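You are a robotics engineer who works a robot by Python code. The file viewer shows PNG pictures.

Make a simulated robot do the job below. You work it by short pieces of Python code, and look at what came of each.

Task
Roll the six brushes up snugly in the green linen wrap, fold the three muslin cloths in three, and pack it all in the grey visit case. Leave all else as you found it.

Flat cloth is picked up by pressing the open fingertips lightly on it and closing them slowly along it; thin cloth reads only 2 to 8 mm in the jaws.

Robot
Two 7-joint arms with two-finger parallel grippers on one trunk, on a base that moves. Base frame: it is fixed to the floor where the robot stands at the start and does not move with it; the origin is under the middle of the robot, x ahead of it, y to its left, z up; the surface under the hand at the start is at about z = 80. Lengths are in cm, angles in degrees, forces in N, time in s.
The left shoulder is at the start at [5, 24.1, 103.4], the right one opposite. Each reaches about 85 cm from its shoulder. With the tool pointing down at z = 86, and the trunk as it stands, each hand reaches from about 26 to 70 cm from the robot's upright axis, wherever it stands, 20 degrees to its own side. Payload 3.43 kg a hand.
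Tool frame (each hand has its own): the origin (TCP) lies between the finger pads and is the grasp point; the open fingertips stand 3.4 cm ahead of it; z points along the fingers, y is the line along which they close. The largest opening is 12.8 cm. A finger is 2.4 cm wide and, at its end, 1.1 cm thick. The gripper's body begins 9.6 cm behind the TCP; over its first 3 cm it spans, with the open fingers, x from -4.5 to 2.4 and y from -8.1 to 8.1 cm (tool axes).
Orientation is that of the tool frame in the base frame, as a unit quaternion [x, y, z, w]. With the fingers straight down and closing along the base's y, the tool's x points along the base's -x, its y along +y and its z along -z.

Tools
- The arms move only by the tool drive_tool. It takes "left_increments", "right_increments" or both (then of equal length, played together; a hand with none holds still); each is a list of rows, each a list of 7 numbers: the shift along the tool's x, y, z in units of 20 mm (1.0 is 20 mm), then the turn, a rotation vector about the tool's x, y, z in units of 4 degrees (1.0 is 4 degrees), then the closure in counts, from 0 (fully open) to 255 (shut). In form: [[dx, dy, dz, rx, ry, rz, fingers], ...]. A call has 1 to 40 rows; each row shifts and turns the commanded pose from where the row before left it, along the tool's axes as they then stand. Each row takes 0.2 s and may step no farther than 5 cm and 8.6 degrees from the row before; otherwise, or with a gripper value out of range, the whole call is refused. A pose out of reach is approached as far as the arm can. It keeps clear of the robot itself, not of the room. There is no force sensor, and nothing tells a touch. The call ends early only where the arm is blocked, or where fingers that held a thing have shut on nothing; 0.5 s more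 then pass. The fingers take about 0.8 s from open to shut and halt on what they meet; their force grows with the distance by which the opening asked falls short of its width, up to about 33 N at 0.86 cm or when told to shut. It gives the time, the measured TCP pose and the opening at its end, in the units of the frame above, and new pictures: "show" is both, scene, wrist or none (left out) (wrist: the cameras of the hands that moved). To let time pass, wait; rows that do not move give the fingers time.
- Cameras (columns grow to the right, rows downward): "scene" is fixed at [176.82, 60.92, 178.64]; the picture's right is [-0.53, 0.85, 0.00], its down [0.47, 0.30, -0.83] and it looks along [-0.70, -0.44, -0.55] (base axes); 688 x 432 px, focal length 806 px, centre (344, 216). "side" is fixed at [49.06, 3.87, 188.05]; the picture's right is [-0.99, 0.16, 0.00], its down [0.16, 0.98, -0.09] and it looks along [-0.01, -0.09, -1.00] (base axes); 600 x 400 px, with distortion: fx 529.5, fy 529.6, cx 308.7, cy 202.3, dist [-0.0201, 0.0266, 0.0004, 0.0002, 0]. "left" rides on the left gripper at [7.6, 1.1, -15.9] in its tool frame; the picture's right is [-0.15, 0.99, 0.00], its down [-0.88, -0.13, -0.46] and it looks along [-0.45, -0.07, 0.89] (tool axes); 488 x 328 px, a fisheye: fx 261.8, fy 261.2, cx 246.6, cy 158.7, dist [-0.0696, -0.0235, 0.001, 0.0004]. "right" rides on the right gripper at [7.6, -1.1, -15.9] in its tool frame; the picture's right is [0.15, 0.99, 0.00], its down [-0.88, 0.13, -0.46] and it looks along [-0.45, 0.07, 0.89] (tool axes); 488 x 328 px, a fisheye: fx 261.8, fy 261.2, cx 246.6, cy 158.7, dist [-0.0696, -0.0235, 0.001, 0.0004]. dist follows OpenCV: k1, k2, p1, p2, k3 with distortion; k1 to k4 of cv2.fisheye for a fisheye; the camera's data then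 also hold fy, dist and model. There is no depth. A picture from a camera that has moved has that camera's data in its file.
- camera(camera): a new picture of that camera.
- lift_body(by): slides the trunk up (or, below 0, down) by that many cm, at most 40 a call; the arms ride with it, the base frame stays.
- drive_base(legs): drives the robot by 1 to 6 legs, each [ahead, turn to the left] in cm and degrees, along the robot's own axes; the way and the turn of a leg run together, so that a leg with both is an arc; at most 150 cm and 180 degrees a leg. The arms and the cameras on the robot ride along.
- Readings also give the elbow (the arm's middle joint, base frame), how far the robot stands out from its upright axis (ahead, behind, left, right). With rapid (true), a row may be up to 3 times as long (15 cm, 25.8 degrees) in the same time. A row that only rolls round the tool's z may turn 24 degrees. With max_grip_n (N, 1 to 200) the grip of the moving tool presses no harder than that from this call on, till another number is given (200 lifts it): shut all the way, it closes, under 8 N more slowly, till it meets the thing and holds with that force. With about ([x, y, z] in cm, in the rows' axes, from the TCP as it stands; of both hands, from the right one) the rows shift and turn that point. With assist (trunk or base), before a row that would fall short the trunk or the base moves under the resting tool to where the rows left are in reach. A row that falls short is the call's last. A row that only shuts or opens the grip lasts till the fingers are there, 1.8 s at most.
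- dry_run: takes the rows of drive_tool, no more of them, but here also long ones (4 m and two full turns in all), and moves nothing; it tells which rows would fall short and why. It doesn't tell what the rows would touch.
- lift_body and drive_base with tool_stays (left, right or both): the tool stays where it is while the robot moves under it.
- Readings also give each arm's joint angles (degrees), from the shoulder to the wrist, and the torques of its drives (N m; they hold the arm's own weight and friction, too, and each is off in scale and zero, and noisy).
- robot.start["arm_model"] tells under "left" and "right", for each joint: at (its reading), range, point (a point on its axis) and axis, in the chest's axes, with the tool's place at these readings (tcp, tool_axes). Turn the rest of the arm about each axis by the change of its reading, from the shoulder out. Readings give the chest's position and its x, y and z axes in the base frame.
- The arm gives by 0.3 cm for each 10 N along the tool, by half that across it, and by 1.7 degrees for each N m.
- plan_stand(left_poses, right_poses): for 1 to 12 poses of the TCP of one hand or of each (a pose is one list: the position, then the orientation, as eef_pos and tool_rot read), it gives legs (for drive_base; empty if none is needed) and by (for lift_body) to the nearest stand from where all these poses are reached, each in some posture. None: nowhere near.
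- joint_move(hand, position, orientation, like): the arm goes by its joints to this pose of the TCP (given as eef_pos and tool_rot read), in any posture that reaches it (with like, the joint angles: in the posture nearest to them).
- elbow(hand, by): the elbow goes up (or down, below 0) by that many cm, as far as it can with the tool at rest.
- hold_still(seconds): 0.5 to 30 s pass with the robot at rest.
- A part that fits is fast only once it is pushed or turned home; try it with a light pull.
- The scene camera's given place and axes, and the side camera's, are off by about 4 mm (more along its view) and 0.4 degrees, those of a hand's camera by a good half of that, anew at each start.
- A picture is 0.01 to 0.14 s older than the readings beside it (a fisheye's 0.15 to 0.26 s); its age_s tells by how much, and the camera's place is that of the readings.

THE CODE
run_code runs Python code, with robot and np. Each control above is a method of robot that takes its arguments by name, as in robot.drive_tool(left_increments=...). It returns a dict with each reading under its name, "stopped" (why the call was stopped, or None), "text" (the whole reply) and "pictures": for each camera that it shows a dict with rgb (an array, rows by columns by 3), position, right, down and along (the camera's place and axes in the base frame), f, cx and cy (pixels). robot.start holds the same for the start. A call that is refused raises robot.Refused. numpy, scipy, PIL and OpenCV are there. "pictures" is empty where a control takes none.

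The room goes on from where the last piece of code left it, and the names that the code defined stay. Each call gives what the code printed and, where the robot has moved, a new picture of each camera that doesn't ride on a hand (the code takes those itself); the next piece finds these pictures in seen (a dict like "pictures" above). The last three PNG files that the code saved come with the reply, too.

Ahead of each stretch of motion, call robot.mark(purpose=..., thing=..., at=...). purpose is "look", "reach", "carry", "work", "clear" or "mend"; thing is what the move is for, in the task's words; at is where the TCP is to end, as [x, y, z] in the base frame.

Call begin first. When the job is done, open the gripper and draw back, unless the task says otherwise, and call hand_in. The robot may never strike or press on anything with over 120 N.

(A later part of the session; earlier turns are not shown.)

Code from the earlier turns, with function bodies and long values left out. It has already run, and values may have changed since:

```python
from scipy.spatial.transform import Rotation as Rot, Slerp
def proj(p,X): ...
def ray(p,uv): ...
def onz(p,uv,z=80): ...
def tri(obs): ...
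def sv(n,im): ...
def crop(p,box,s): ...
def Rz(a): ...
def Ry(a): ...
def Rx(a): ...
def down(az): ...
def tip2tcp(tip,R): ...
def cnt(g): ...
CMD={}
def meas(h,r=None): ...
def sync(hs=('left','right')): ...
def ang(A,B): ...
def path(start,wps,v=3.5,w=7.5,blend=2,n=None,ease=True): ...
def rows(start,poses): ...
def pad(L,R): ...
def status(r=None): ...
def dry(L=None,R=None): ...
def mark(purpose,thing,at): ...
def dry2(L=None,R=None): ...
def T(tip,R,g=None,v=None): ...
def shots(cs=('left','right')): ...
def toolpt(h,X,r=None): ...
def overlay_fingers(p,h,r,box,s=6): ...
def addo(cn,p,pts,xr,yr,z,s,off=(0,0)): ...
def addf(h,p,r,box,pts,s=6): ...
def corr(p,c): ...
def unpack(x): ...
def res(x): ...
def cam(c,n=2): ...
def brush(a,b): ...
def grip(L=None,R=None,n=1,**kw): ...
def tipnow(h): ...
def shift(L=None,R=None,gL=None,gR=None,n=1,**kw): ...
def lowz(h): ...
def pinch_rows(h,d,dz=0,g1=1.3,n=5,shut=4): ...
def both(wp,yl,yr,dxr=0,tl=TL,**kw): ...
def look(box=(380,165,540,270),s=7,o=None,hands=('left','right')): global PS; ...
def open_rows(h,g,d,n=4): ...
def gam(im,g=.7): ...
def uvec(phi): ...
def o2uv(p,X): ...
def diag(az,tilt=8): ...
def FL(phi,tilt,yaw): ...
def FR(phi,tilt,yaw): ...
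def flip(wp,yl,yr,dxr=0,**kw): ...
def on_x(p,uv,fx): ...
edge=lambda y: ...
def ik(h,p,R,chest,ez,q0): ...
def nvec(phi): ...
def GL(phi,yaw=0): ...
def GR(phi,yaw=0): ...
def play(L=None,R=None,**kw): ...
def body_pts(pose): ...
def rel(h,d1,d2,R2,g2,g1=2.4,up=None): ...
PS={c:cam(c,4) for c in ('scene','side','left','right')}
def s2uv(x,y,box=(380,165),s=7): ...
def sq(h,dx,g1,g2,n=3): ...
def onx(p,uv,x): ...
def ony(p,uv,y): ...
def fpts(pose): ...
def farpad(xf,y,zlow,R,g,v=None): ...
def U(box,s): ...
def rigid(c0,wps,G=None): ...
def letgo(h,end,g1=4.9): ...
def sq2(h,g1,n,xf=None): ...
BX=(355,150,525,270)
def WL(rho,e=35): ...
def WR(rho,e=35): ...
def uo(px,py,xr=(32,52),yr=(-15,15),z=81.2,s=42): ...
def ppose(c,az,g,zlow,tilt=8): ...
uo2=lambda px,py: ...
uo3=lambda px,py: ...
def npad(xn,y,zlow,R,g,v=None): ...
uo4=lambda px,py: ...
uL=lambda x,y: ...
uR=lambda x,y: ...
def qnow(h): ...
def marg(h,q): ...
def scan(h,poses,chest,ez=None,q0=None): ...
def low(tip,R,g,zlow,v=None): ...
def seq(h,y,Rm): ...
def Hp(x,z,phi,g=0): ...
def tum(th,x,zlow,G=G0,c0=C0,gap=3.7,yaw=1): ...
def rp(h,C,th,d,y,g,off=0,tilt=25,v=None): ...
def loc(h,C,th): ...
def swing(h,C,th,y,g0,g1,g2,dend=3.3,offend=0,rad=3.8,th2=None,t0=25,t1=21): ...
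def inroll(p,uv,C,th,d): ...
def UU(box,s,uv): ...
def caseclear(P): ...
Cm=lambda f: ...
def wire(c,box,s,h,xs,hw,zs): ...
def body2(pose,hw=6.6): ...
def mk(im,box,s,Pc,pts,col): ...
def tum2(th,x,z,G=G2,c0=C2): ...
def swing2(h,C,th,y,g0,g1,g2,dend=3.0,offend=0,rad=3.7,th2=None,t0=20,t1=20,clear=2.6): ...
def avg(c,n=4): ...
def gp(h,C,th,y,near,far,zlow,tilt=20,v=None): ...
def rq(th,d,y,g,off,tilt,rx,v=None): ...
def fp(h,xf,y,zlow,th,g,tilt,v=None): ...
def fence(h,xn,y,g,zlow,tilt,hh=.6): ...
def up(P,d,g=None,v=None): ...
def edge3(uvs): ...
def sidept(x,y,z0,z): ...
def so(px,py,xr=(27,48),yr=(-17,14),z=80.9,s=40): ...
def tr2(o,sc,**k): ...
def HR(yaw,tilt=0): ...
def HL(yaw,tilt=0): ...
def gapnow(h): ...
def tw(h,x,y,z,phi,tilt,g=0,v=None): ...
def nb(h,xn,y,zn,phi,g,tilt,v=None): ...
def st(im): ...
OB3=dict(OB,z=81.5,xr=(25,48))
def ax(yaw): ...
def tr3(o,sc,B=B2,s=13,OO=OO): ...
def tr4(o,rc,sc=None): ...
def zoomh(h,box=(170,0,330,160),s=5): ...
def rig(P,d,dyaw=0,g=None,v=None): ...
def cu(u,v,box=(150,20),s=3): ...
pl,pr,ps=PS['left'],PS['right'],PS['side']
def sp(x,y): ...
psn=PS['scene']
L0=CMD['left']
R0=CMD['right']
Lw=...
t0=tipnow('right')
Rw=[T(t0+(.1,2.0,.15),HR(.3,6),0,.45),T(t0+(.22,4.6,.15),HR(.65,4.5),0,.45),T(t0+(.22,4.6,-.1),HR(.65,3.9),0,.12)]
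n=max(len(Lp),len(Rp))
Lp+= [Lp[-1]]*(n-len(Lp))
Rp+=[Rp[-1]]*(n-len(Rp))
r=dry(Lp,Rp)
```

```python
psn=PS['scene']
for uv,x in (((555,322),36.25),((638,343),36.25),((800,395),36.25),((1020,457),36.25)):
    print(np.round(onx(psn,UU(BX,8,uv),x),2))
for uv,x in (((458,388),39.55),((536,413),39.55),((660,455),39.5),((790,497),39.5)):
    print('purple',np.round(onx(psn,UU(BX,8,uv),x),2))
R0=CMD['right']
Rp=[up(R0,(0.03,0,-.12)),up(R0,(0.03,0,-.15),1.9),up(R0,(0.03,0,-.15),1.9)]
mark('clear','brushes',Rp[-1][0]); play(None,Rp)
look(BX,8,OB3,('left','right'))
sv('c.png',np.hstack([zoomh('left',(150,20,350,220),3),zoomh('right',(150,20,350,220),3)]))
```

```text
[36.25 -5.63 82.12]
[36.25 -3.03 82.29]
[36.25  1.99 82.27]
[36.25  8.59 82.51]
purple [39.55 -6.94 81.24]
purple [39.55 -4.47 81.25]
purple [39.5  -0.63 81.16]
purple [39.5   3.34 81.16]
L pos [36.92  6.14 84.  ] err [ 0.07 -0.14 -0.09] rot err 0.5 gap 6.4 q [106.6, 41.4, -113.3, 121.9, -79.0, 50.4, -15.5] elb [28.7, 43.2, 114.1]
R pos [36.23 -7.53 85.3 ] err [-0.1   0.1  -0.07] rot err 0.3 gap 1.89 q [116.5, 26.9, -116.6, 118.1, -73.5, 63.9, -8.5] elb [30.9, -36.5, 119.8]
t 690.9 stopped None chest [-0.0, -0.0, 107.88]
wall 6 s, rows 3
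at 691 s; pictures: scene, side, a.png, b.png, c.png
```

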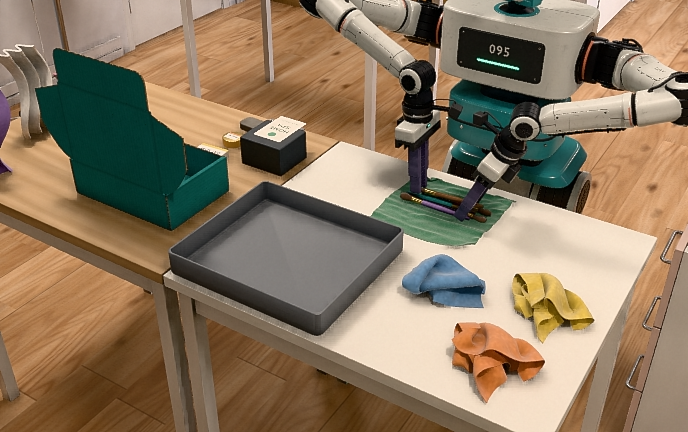

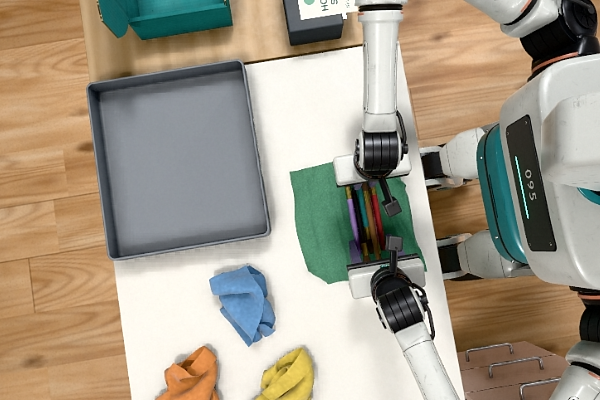

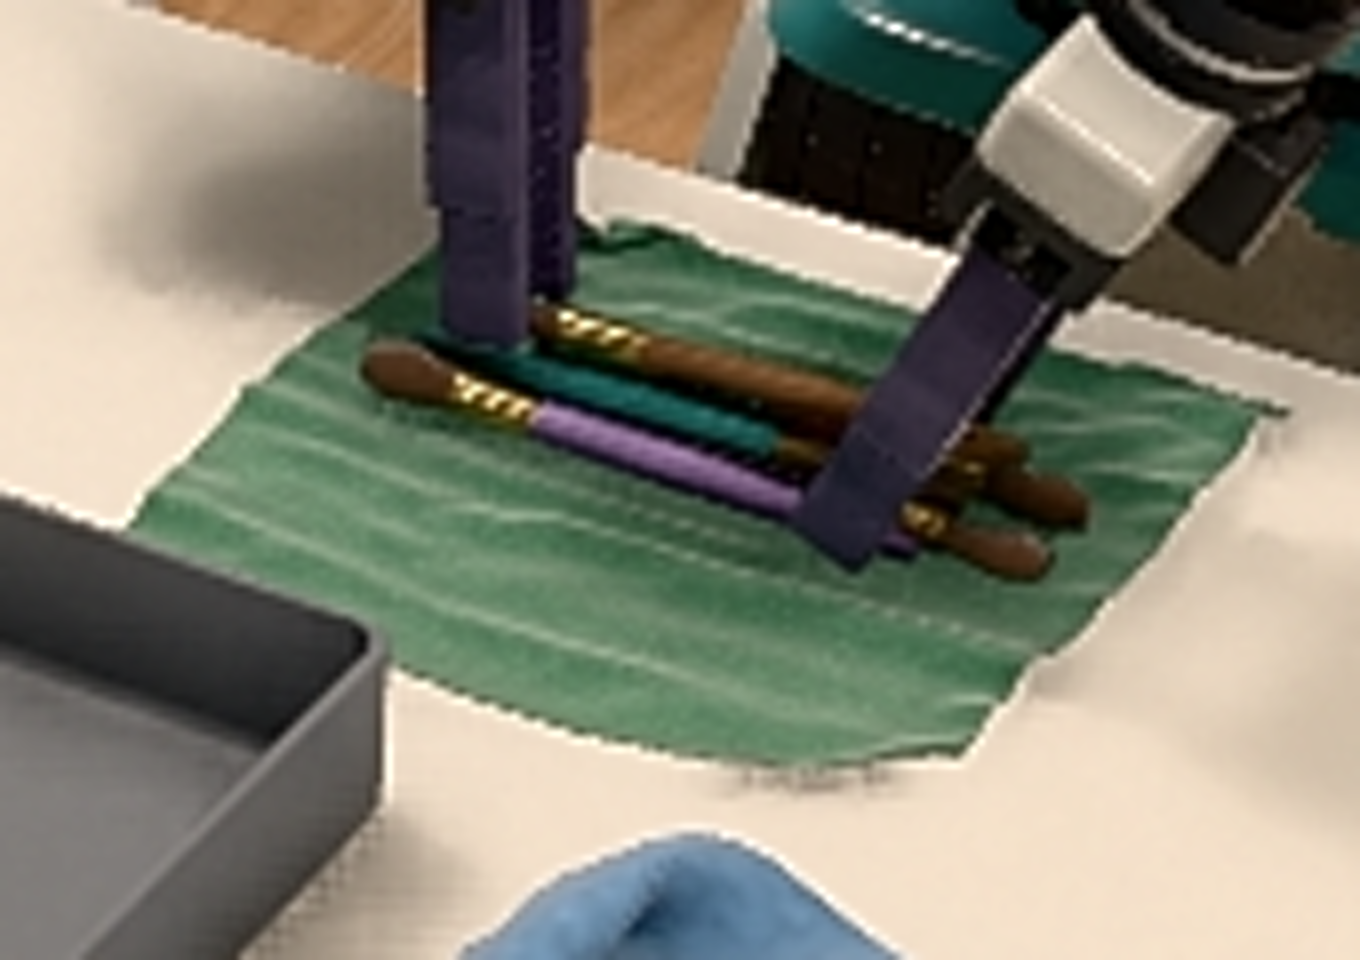

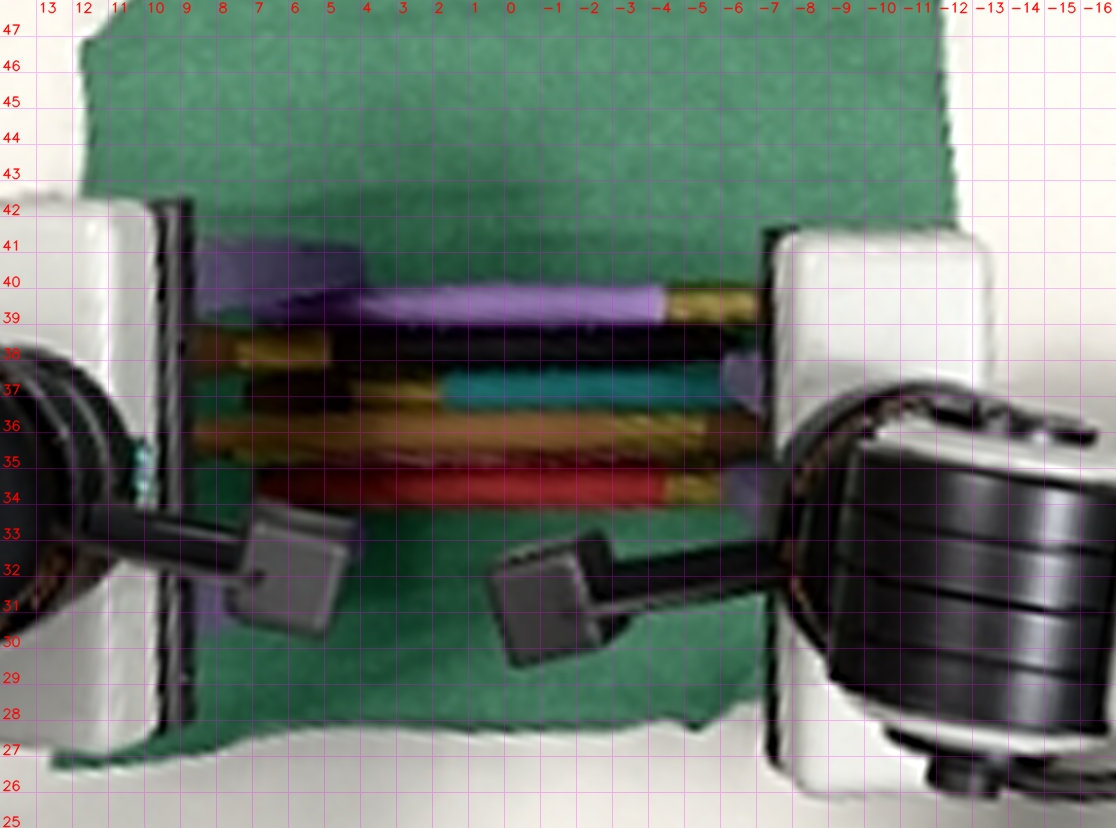

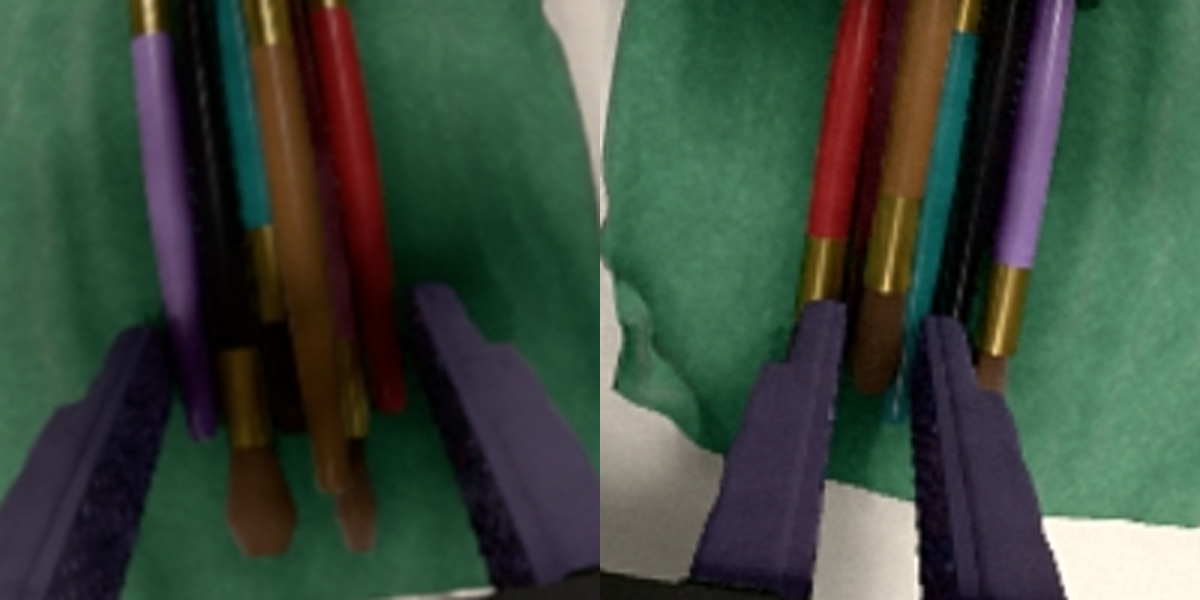

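```python
R0=CMD['right']
Rw=[low((36.33,-10.1),HR(0.5,3),1.9,82.3,v=1.5),low((39.87,-11.5),HR(0,3),1.9,82.2,v=2),low((39.87,-11.6),HR(0,3),1.9,80.65,v=1.2),low((39.87,-11.0),HR(0,3),1.9,80.65,v=.6)]
Rp=path(R0,Rw,blend=1)
print(len(Rp)); r=dry(None,Rp); print(r['text'][:100])
mark('reach','brushes',Rp[-1][0]); play(None,Rp)
look(BX,8,OB3,('left','right'))
sv('c.png',np.asarray(crop(PS['right'],(190,40,320,180),7)))
```

```text
7
7 rows; every row is in reach
every row is in reach
L pos [36.92  6.14 84.  ] err [ 0.07 -0.14 -0.09] rot err 0.5 gap 6.4 q [106.6, 41.4, -113.2, 121.9, -78.9, 50.4, -15.5] elb [28.7, 43.2, 114.1]
R pos [ 39.71 -11.11  83.95] err [-0.16  0.07 -0.16] rot err 0.6 gap 1.89 q [114.7, 31.3, -119.4, 113.4, -74.3, 64.9, -17.0] elb [30.3, -38.8, 118.4]
t 692.8 stopped None chest [0.0, -0.01, 107.82]
wall 13 s, rows 7
at 693 s; pictures: scene, side, a.png, b.png, c.png
```

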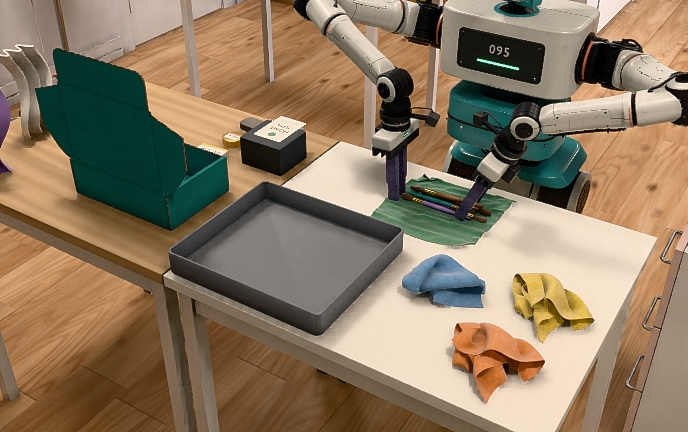

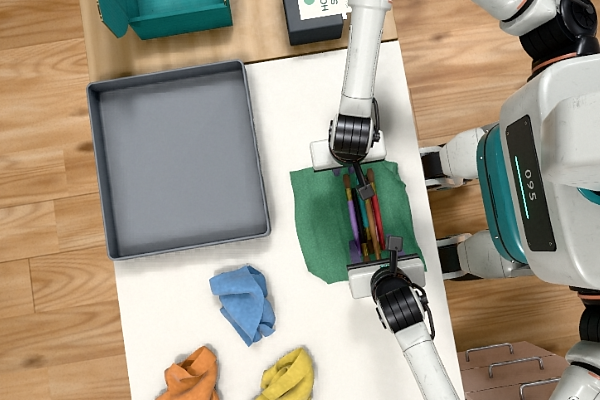

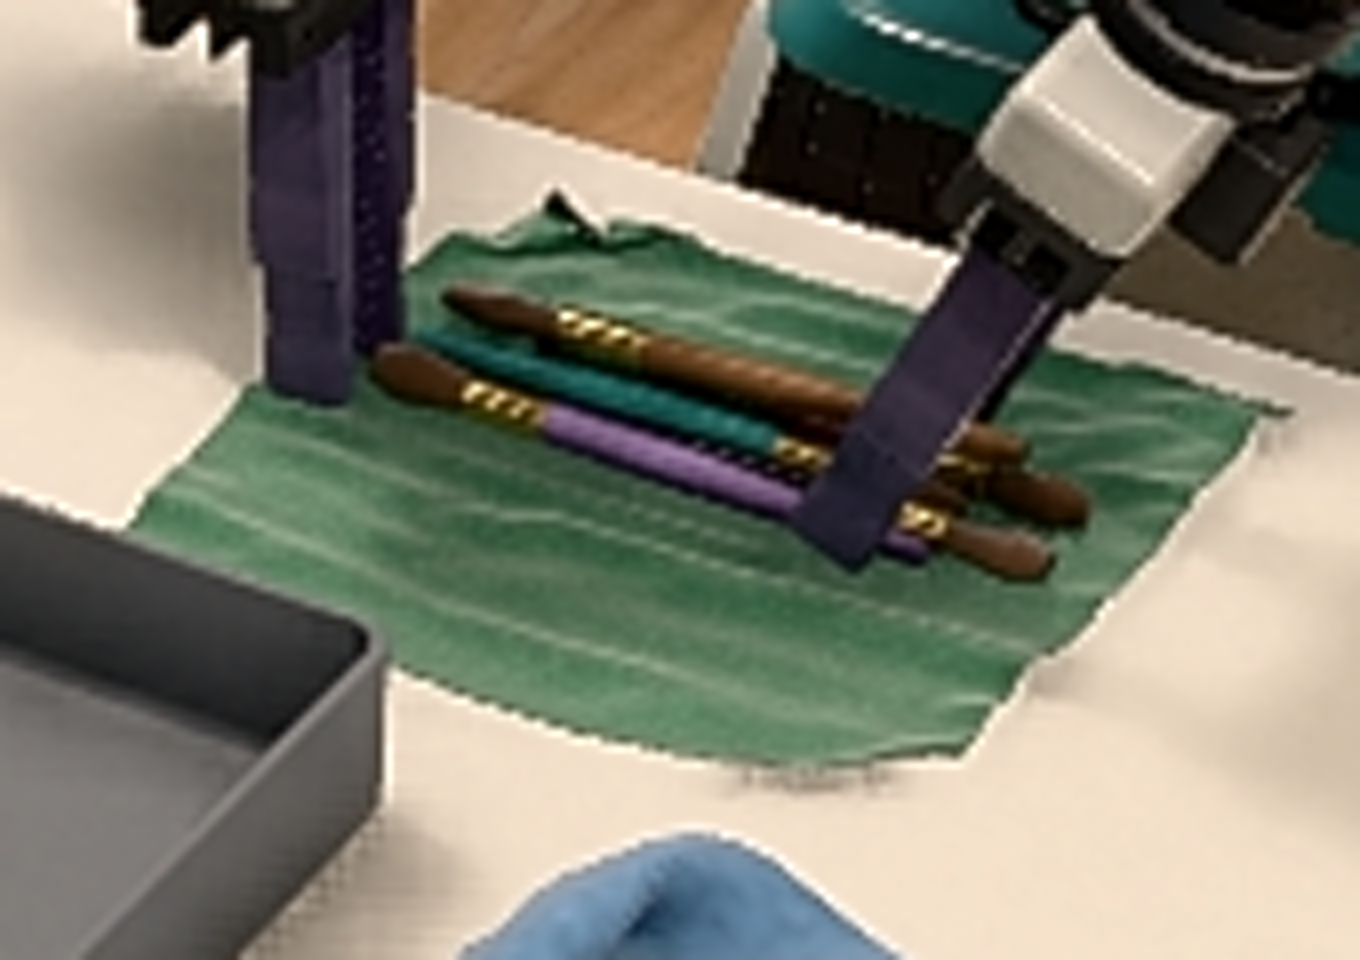

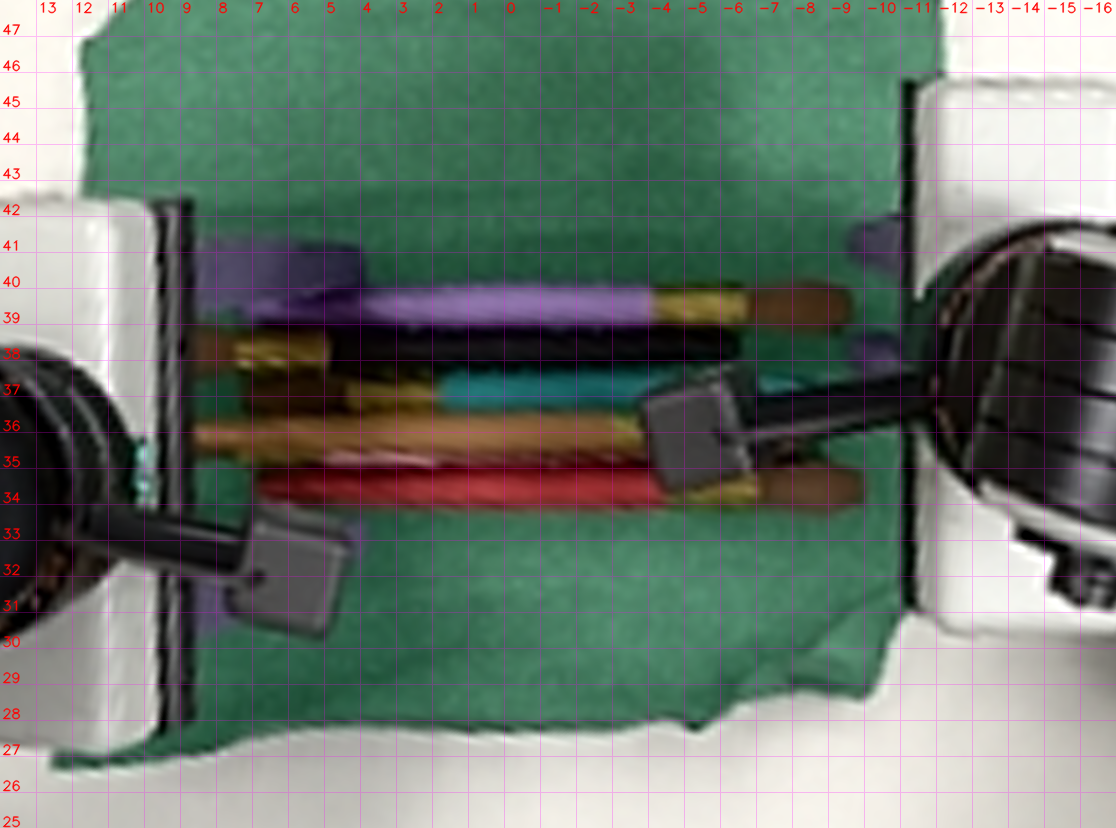

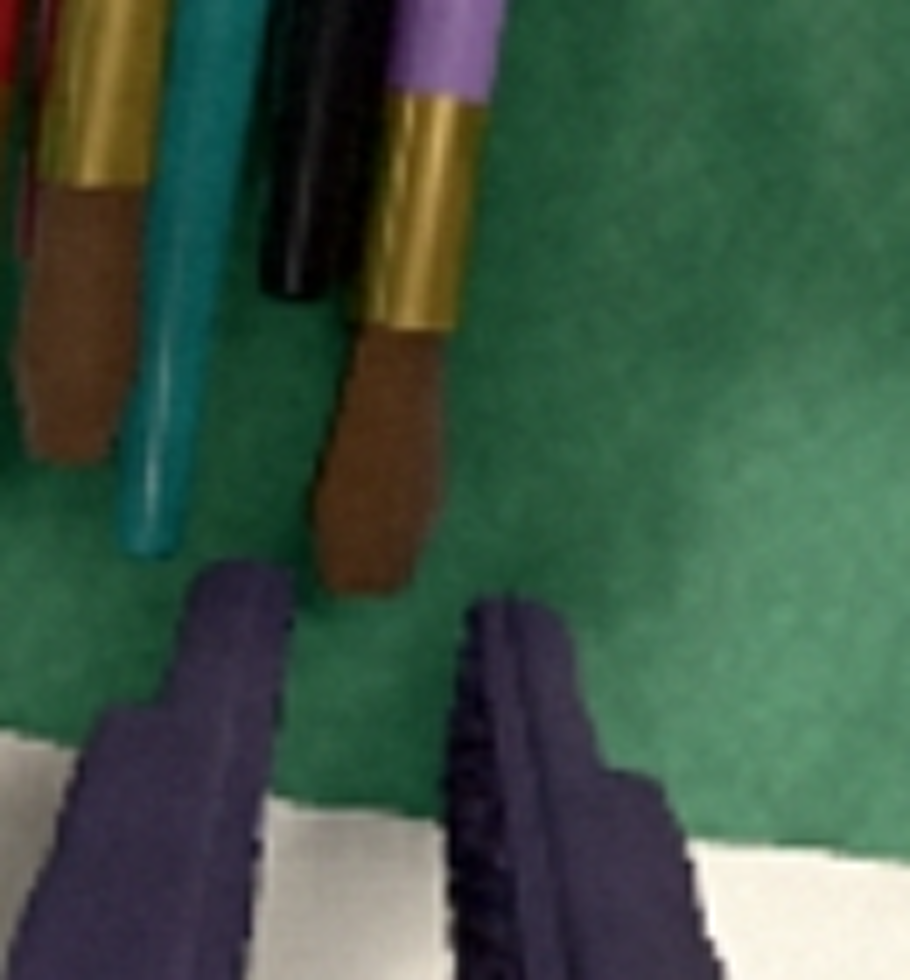

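```python
R0=CMD['right']
Rr=HR(0,3)
Rw=[low((39.8,-11.4),Rr,2.3,81.2,v=.7),low((39.85,-11.2),Rr,2.7,81.72,v=.6),low((39.85,-9.1),Rr,2.7,81.72,v=.9),low((40.7,-9.1),Rr,2.7,81.7,v=.35),low((40.6,-9.1),Rr,2.7,80.72,v=.5)]
Rp=path(R0,Rw,blend=1)
print(len(Rp)); r=dry(None,Rp); print(r['text'][:100])
mark('reach','brushes',Rp[-1][0]); play(None,Rp)
look(BX,8,OB3,('left','right'))
sv('c.png',np.asarray(crop(PS['right'],(190,40,320,180),7)))
```

```text
10
10 rows; every row is in reach
every row is in reach
L pos [36.92  6.14 84.  ] err [ 0.07 -0.14 -0.09] rot err 0.5 gap 6.43 q [106.6, 41.4, -113.3, 121.9, -79.0, 50.4, -15.5] elb [28.7, 43.2, 114.1]
R pos [40.58 -9.18 84.05] err [-0.02  0.1  -0.13] rot err 0.9 gap 2.69 q [114.1, 27.2, -118.7, 109.5, -72.5, 65.0, -17.1] elb [31.3, -36.7, 118.5]
t 695.1 stopped None chest [0.0, -0.0, 107.84]
wall 20 s, rows 10
at 695 s; pictures: scene, side, a.png, b.png, c.png
```

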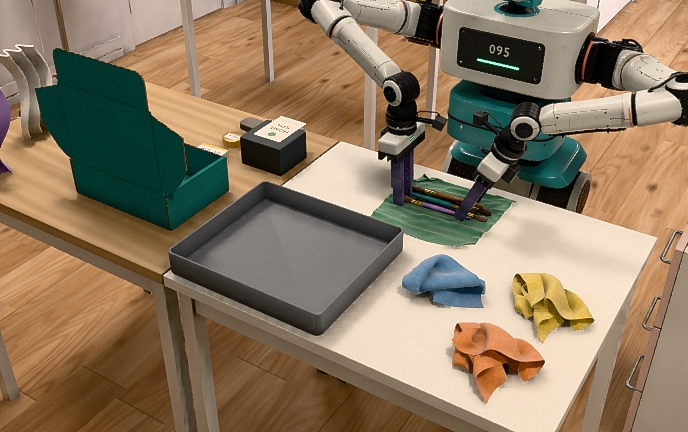

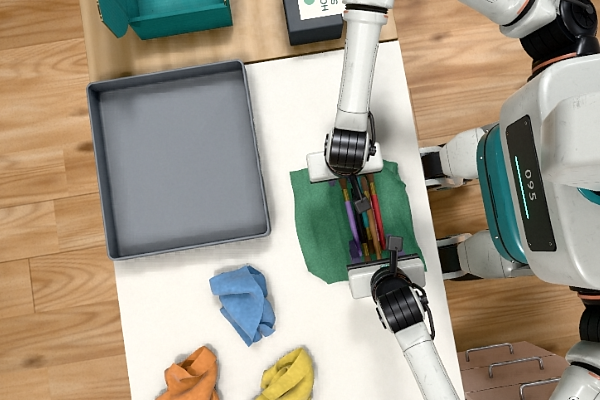

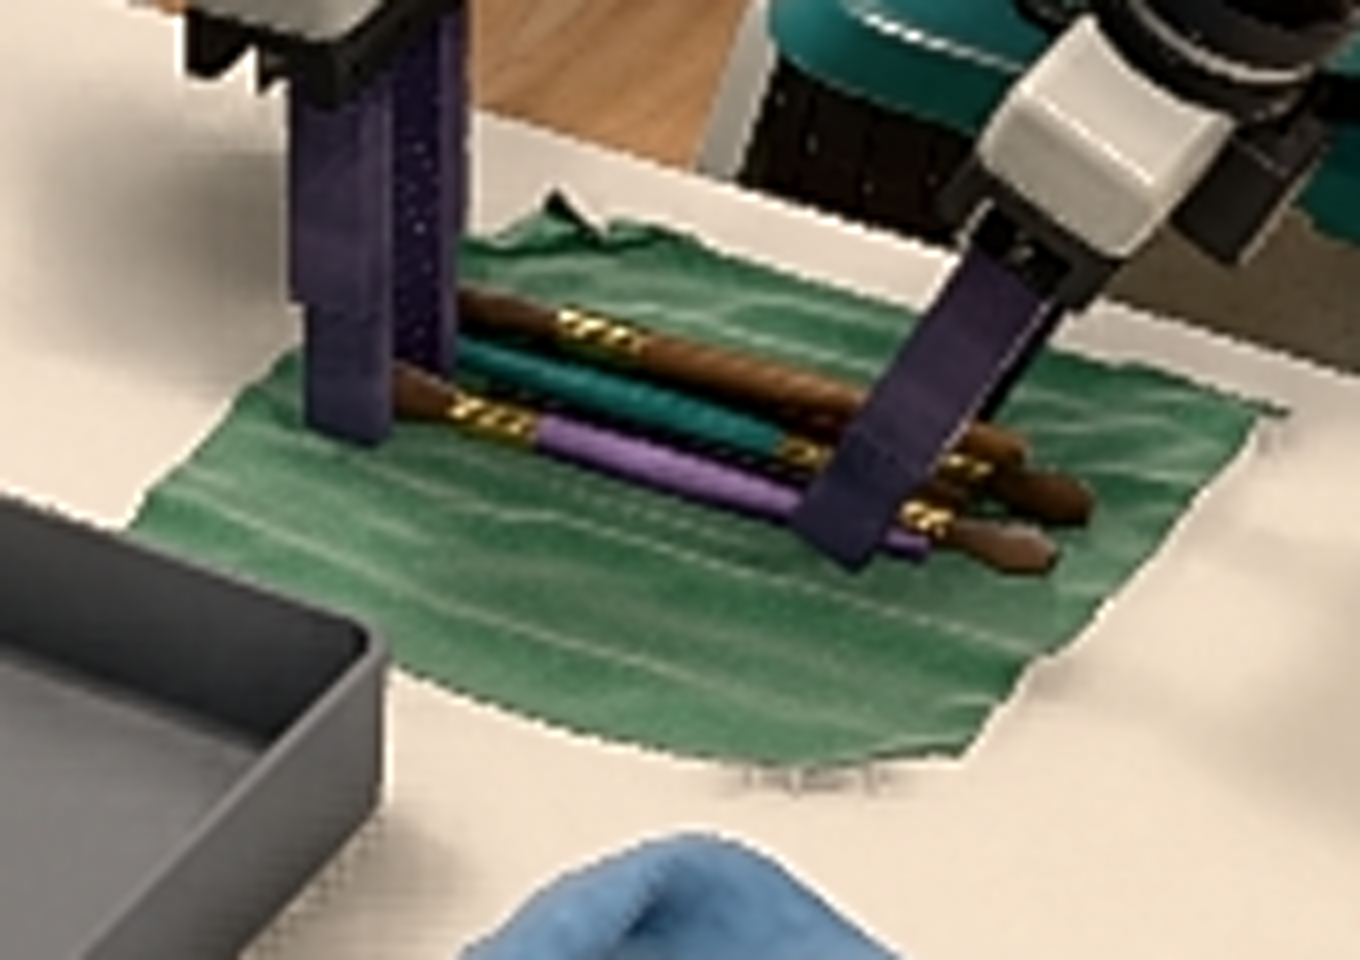

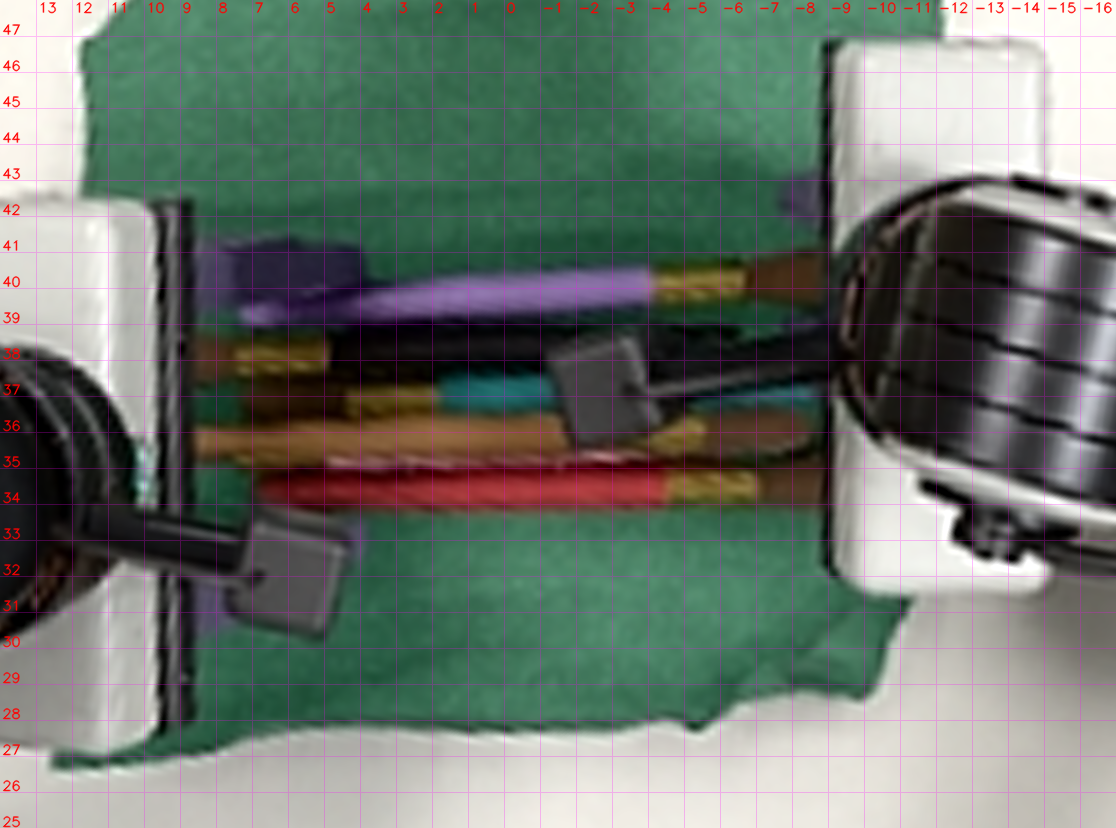

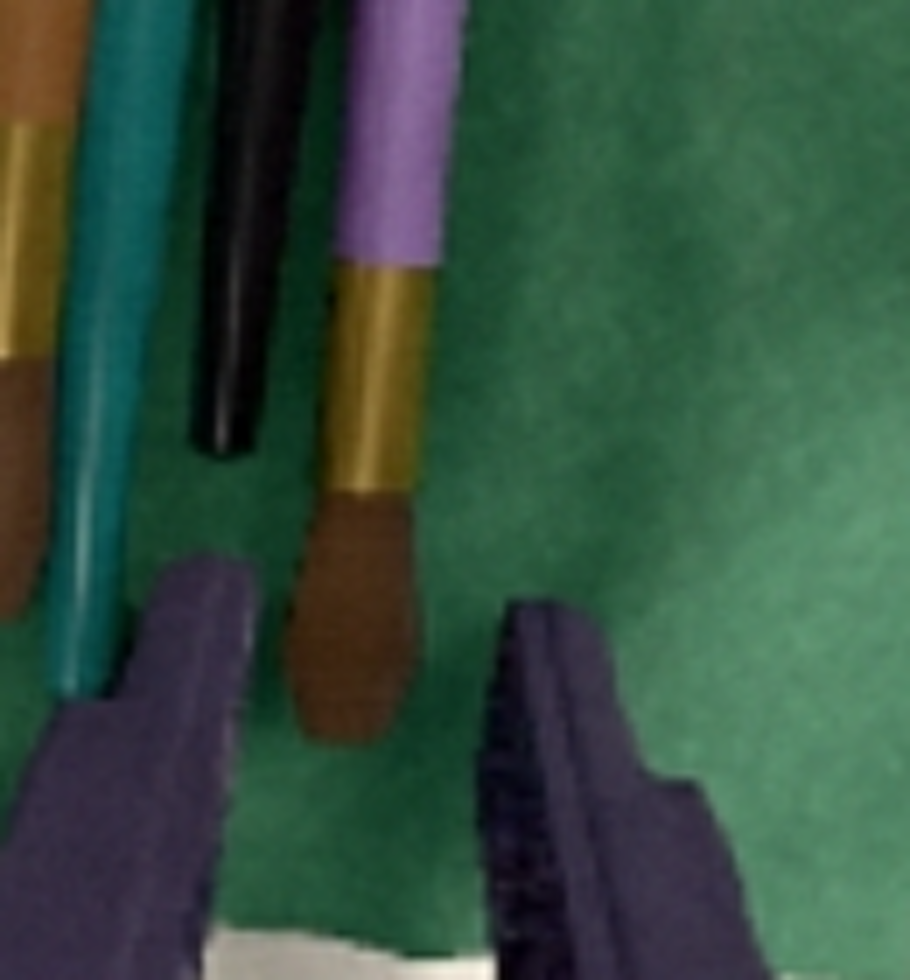

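```python
R0=CMD['right']
Rp=[up(R0,(-.3,0,0),2.2),up(R0,(-.55,0,0),1.7),up(R0,(-.7,0,0),0),up(R0,(-.7,0,0),0)]
mark('reach','brushes',Rp[-1][0]); play(None,Rp,max_grip_n=14)
look(BX,8,OB3,('left','right'))
sv('c.png',np.hstack([zoomh('left',(150,20,350,220),3),zoomh('right',(150,20,350,220),3)]))
```

```text
L pos [36.93  6.14 84.01] err [ 0.08 -0.14 -0.08] rot err 0.5 gap 6.43 q [106.6, 41.4, -113.3, 121.9, -79.0, 50.4, -15.5] elb [28.7, 43.2, 114.1]
R pos [39.79 -9.18 84.02] err [-0.11  0.1  -0.16] rot err 0.6 gap 2.04 q [114.5, 27.7, -118.8, 111.7, -73.4, 64.3, -15.6] elb [31.1, -36.99, 118.7]
t 696.2 stopped None chest [-0.01, -0.01, 107.84]
wall 10 s, rows 4
at 696 s; pictures: scene, side, a.png, b.png, c.png
```

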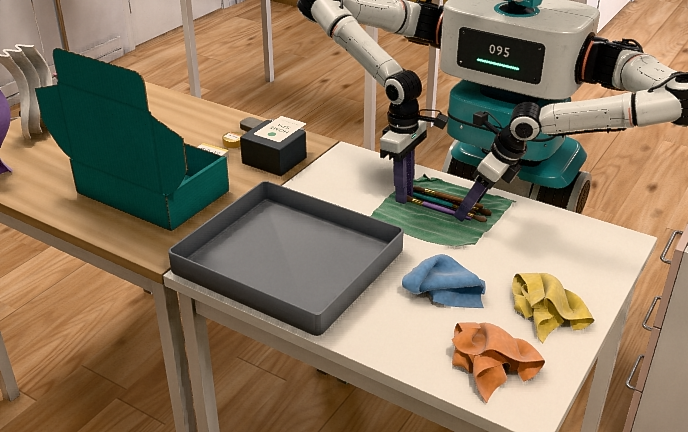

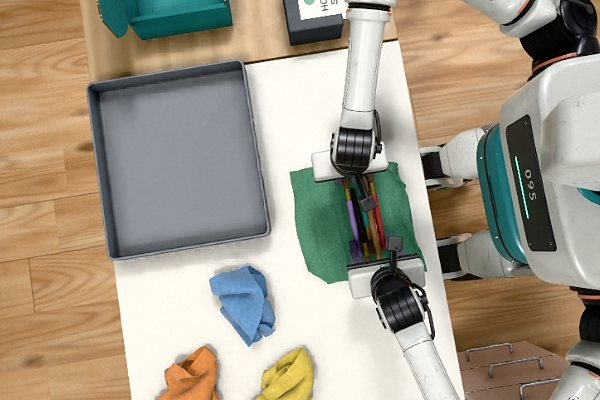

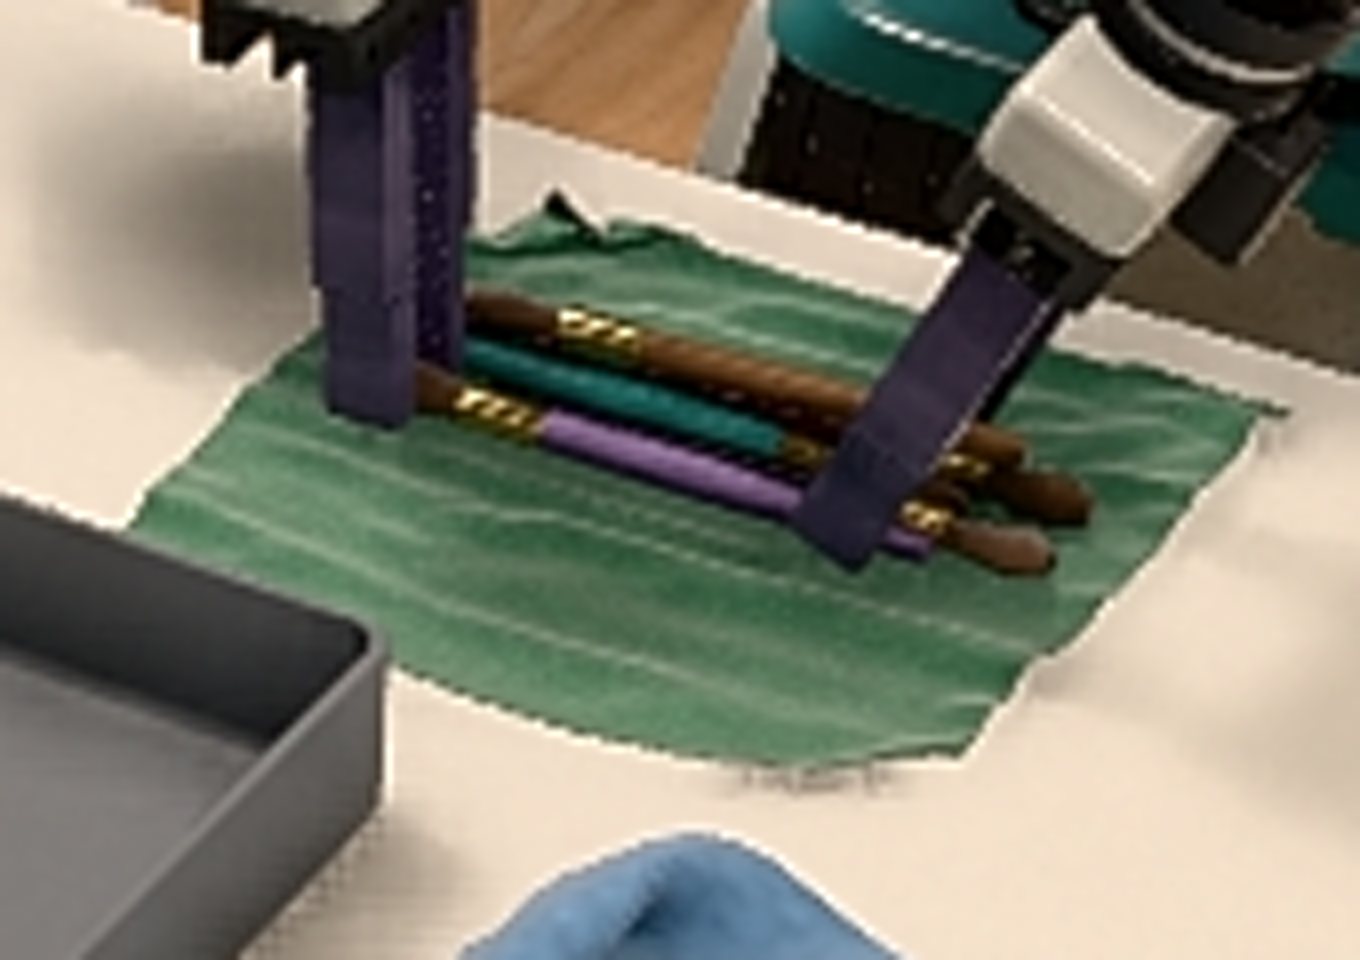

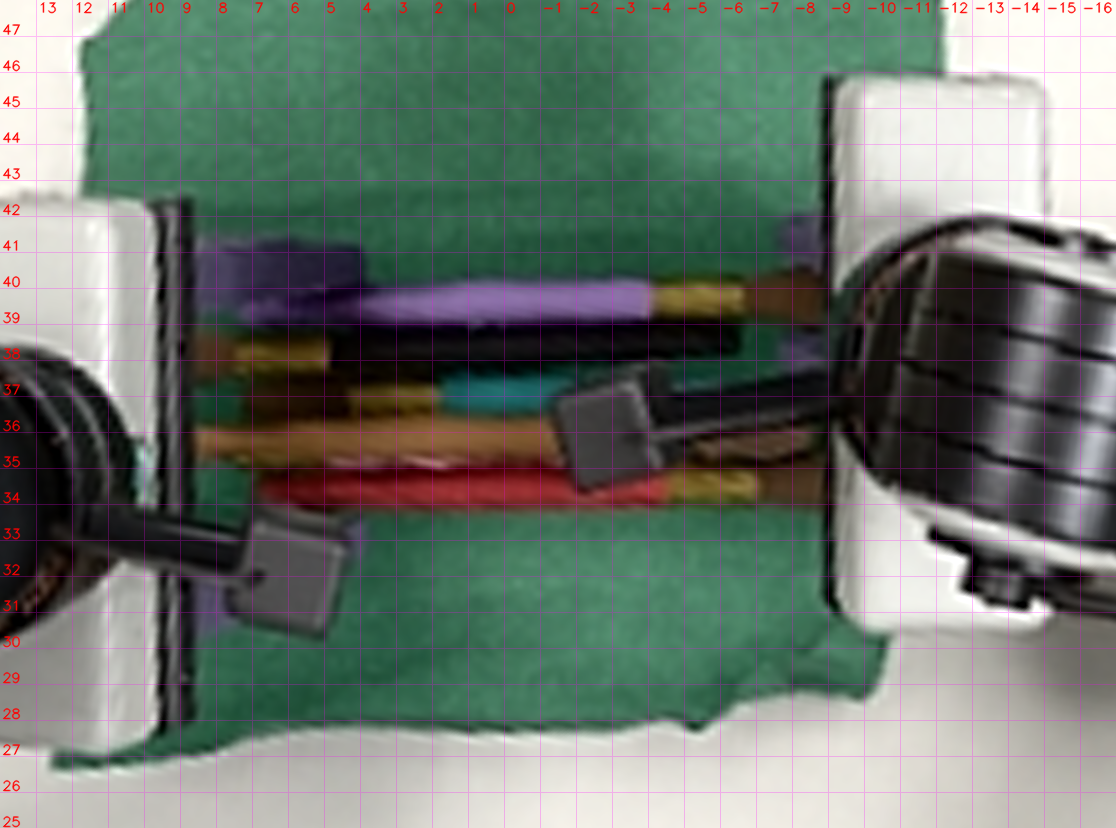

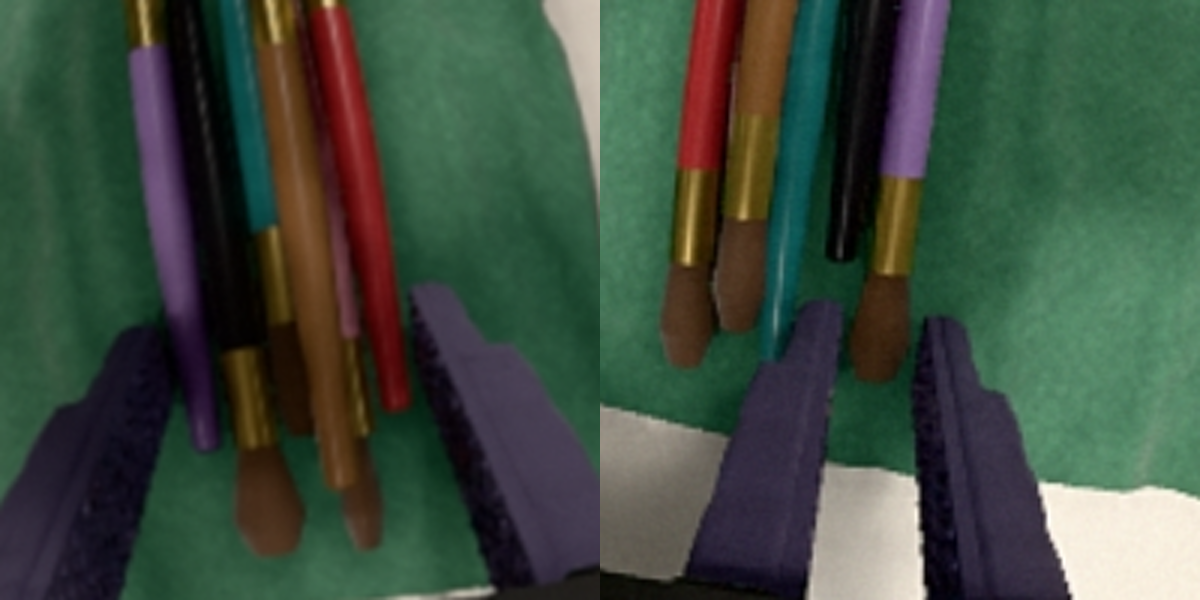

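```python
L0=CMD['left'];R0=CMD['right']; t0=tipnow('right')
Rp=path(R0,[T(t0+(0,-.1,.6),HR(1.3,3),0,.4),T(t0+(-.2,-.85,1.55),HR(1.0,3),0,.6),T(t0+(-2.25,-.85,1.55),HR(0,3),0,.55)],blend=1)
n0=5
Lp=[L0]*n0+path(L0,[low((36.4,4.8),HL(0,20),5.4,80.5,v=.15),low((36.25,4.7),HL(0,18),4.55,80.5,v=.06)],blend=1)
n=max(len(Lp),len(Rp)); Lp+= [Lp[-1]]*(n-len(Lp)); Rp+=[Rp[-1]]*(n-len(Rp))
for a,b in zip(Lp,Rp): print(round((a[0]+3.4*a[1][:,2])[0]+a[2]/2,2),round(a[2],2),np.round(b[0]+3.4*b[1][:,2],2))
r=dry(Lp,Rp); print(r['text'][:200])
if 'every row' in r['text']:
    mark('carry','brushes',Rp[-1][0]); play(Lp,Rp)
    look(BX,8,OB3,('left','right'))
    sv('c.png',np.hstack([zoomh('left',(150,20,350,220),3),zoomh('right',(150,20,350,220),3)]))
```

```text
40.08 6.45 [39.9  -9.13 80.96]
40.08 6.45 [39.89 -9.21 81.32]
40.08 6.45 [39.83 -9.48 81.73]
40.08 6.45 [39.73 -9.81 82.16]
40.08 6.45 [39.4  -9.95 82.33]
39.94 6.3 [38.9  -9.95 82.33]
39.67 6.02 [38.4  -9.95 82.33]
39.41 5.73 [37.89 -9.95 82.33]
39.15 5.45 [37.65 -9.95 82.33]
38.99 5.23 [37.65 -9.95 82.33]
38.86 5.04 [37.65 -9.95 82.33]
38.72 4.84 [37.65 -9.95 82.33]
38.59 4.65 [37.65 -9.95 82.33]
38.52 4.55 [37.65 -9.95 82.33]
14 rows; every row is in reach
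every row is in reach
L pos [36.41  5.65 83.99] err [ 0.16 -0.1  -0.11] rot err 0.4 gap 4.89 q [109.2, 36.0, -114.2, 121.2, -78.9, 53.5, -11.1] elb [30.0, 40.9, 115.7]
R pos [ 37.66 -10.01  85.63] err [ 0.01  0.12 -0.1 ] rot err 0.9 gap 2.02 q [117.1, 30.2, -117.9, 116.6, -72.4, 65.9, -13.3] elb [30.1, -38.2, 119.7]
t 699.1 stopped None chest [-0.0, -0.0, 107.92]
wall 21 s, rows 14
at 699 s; pictures: scene, side, a.png, b.png, c.png
```

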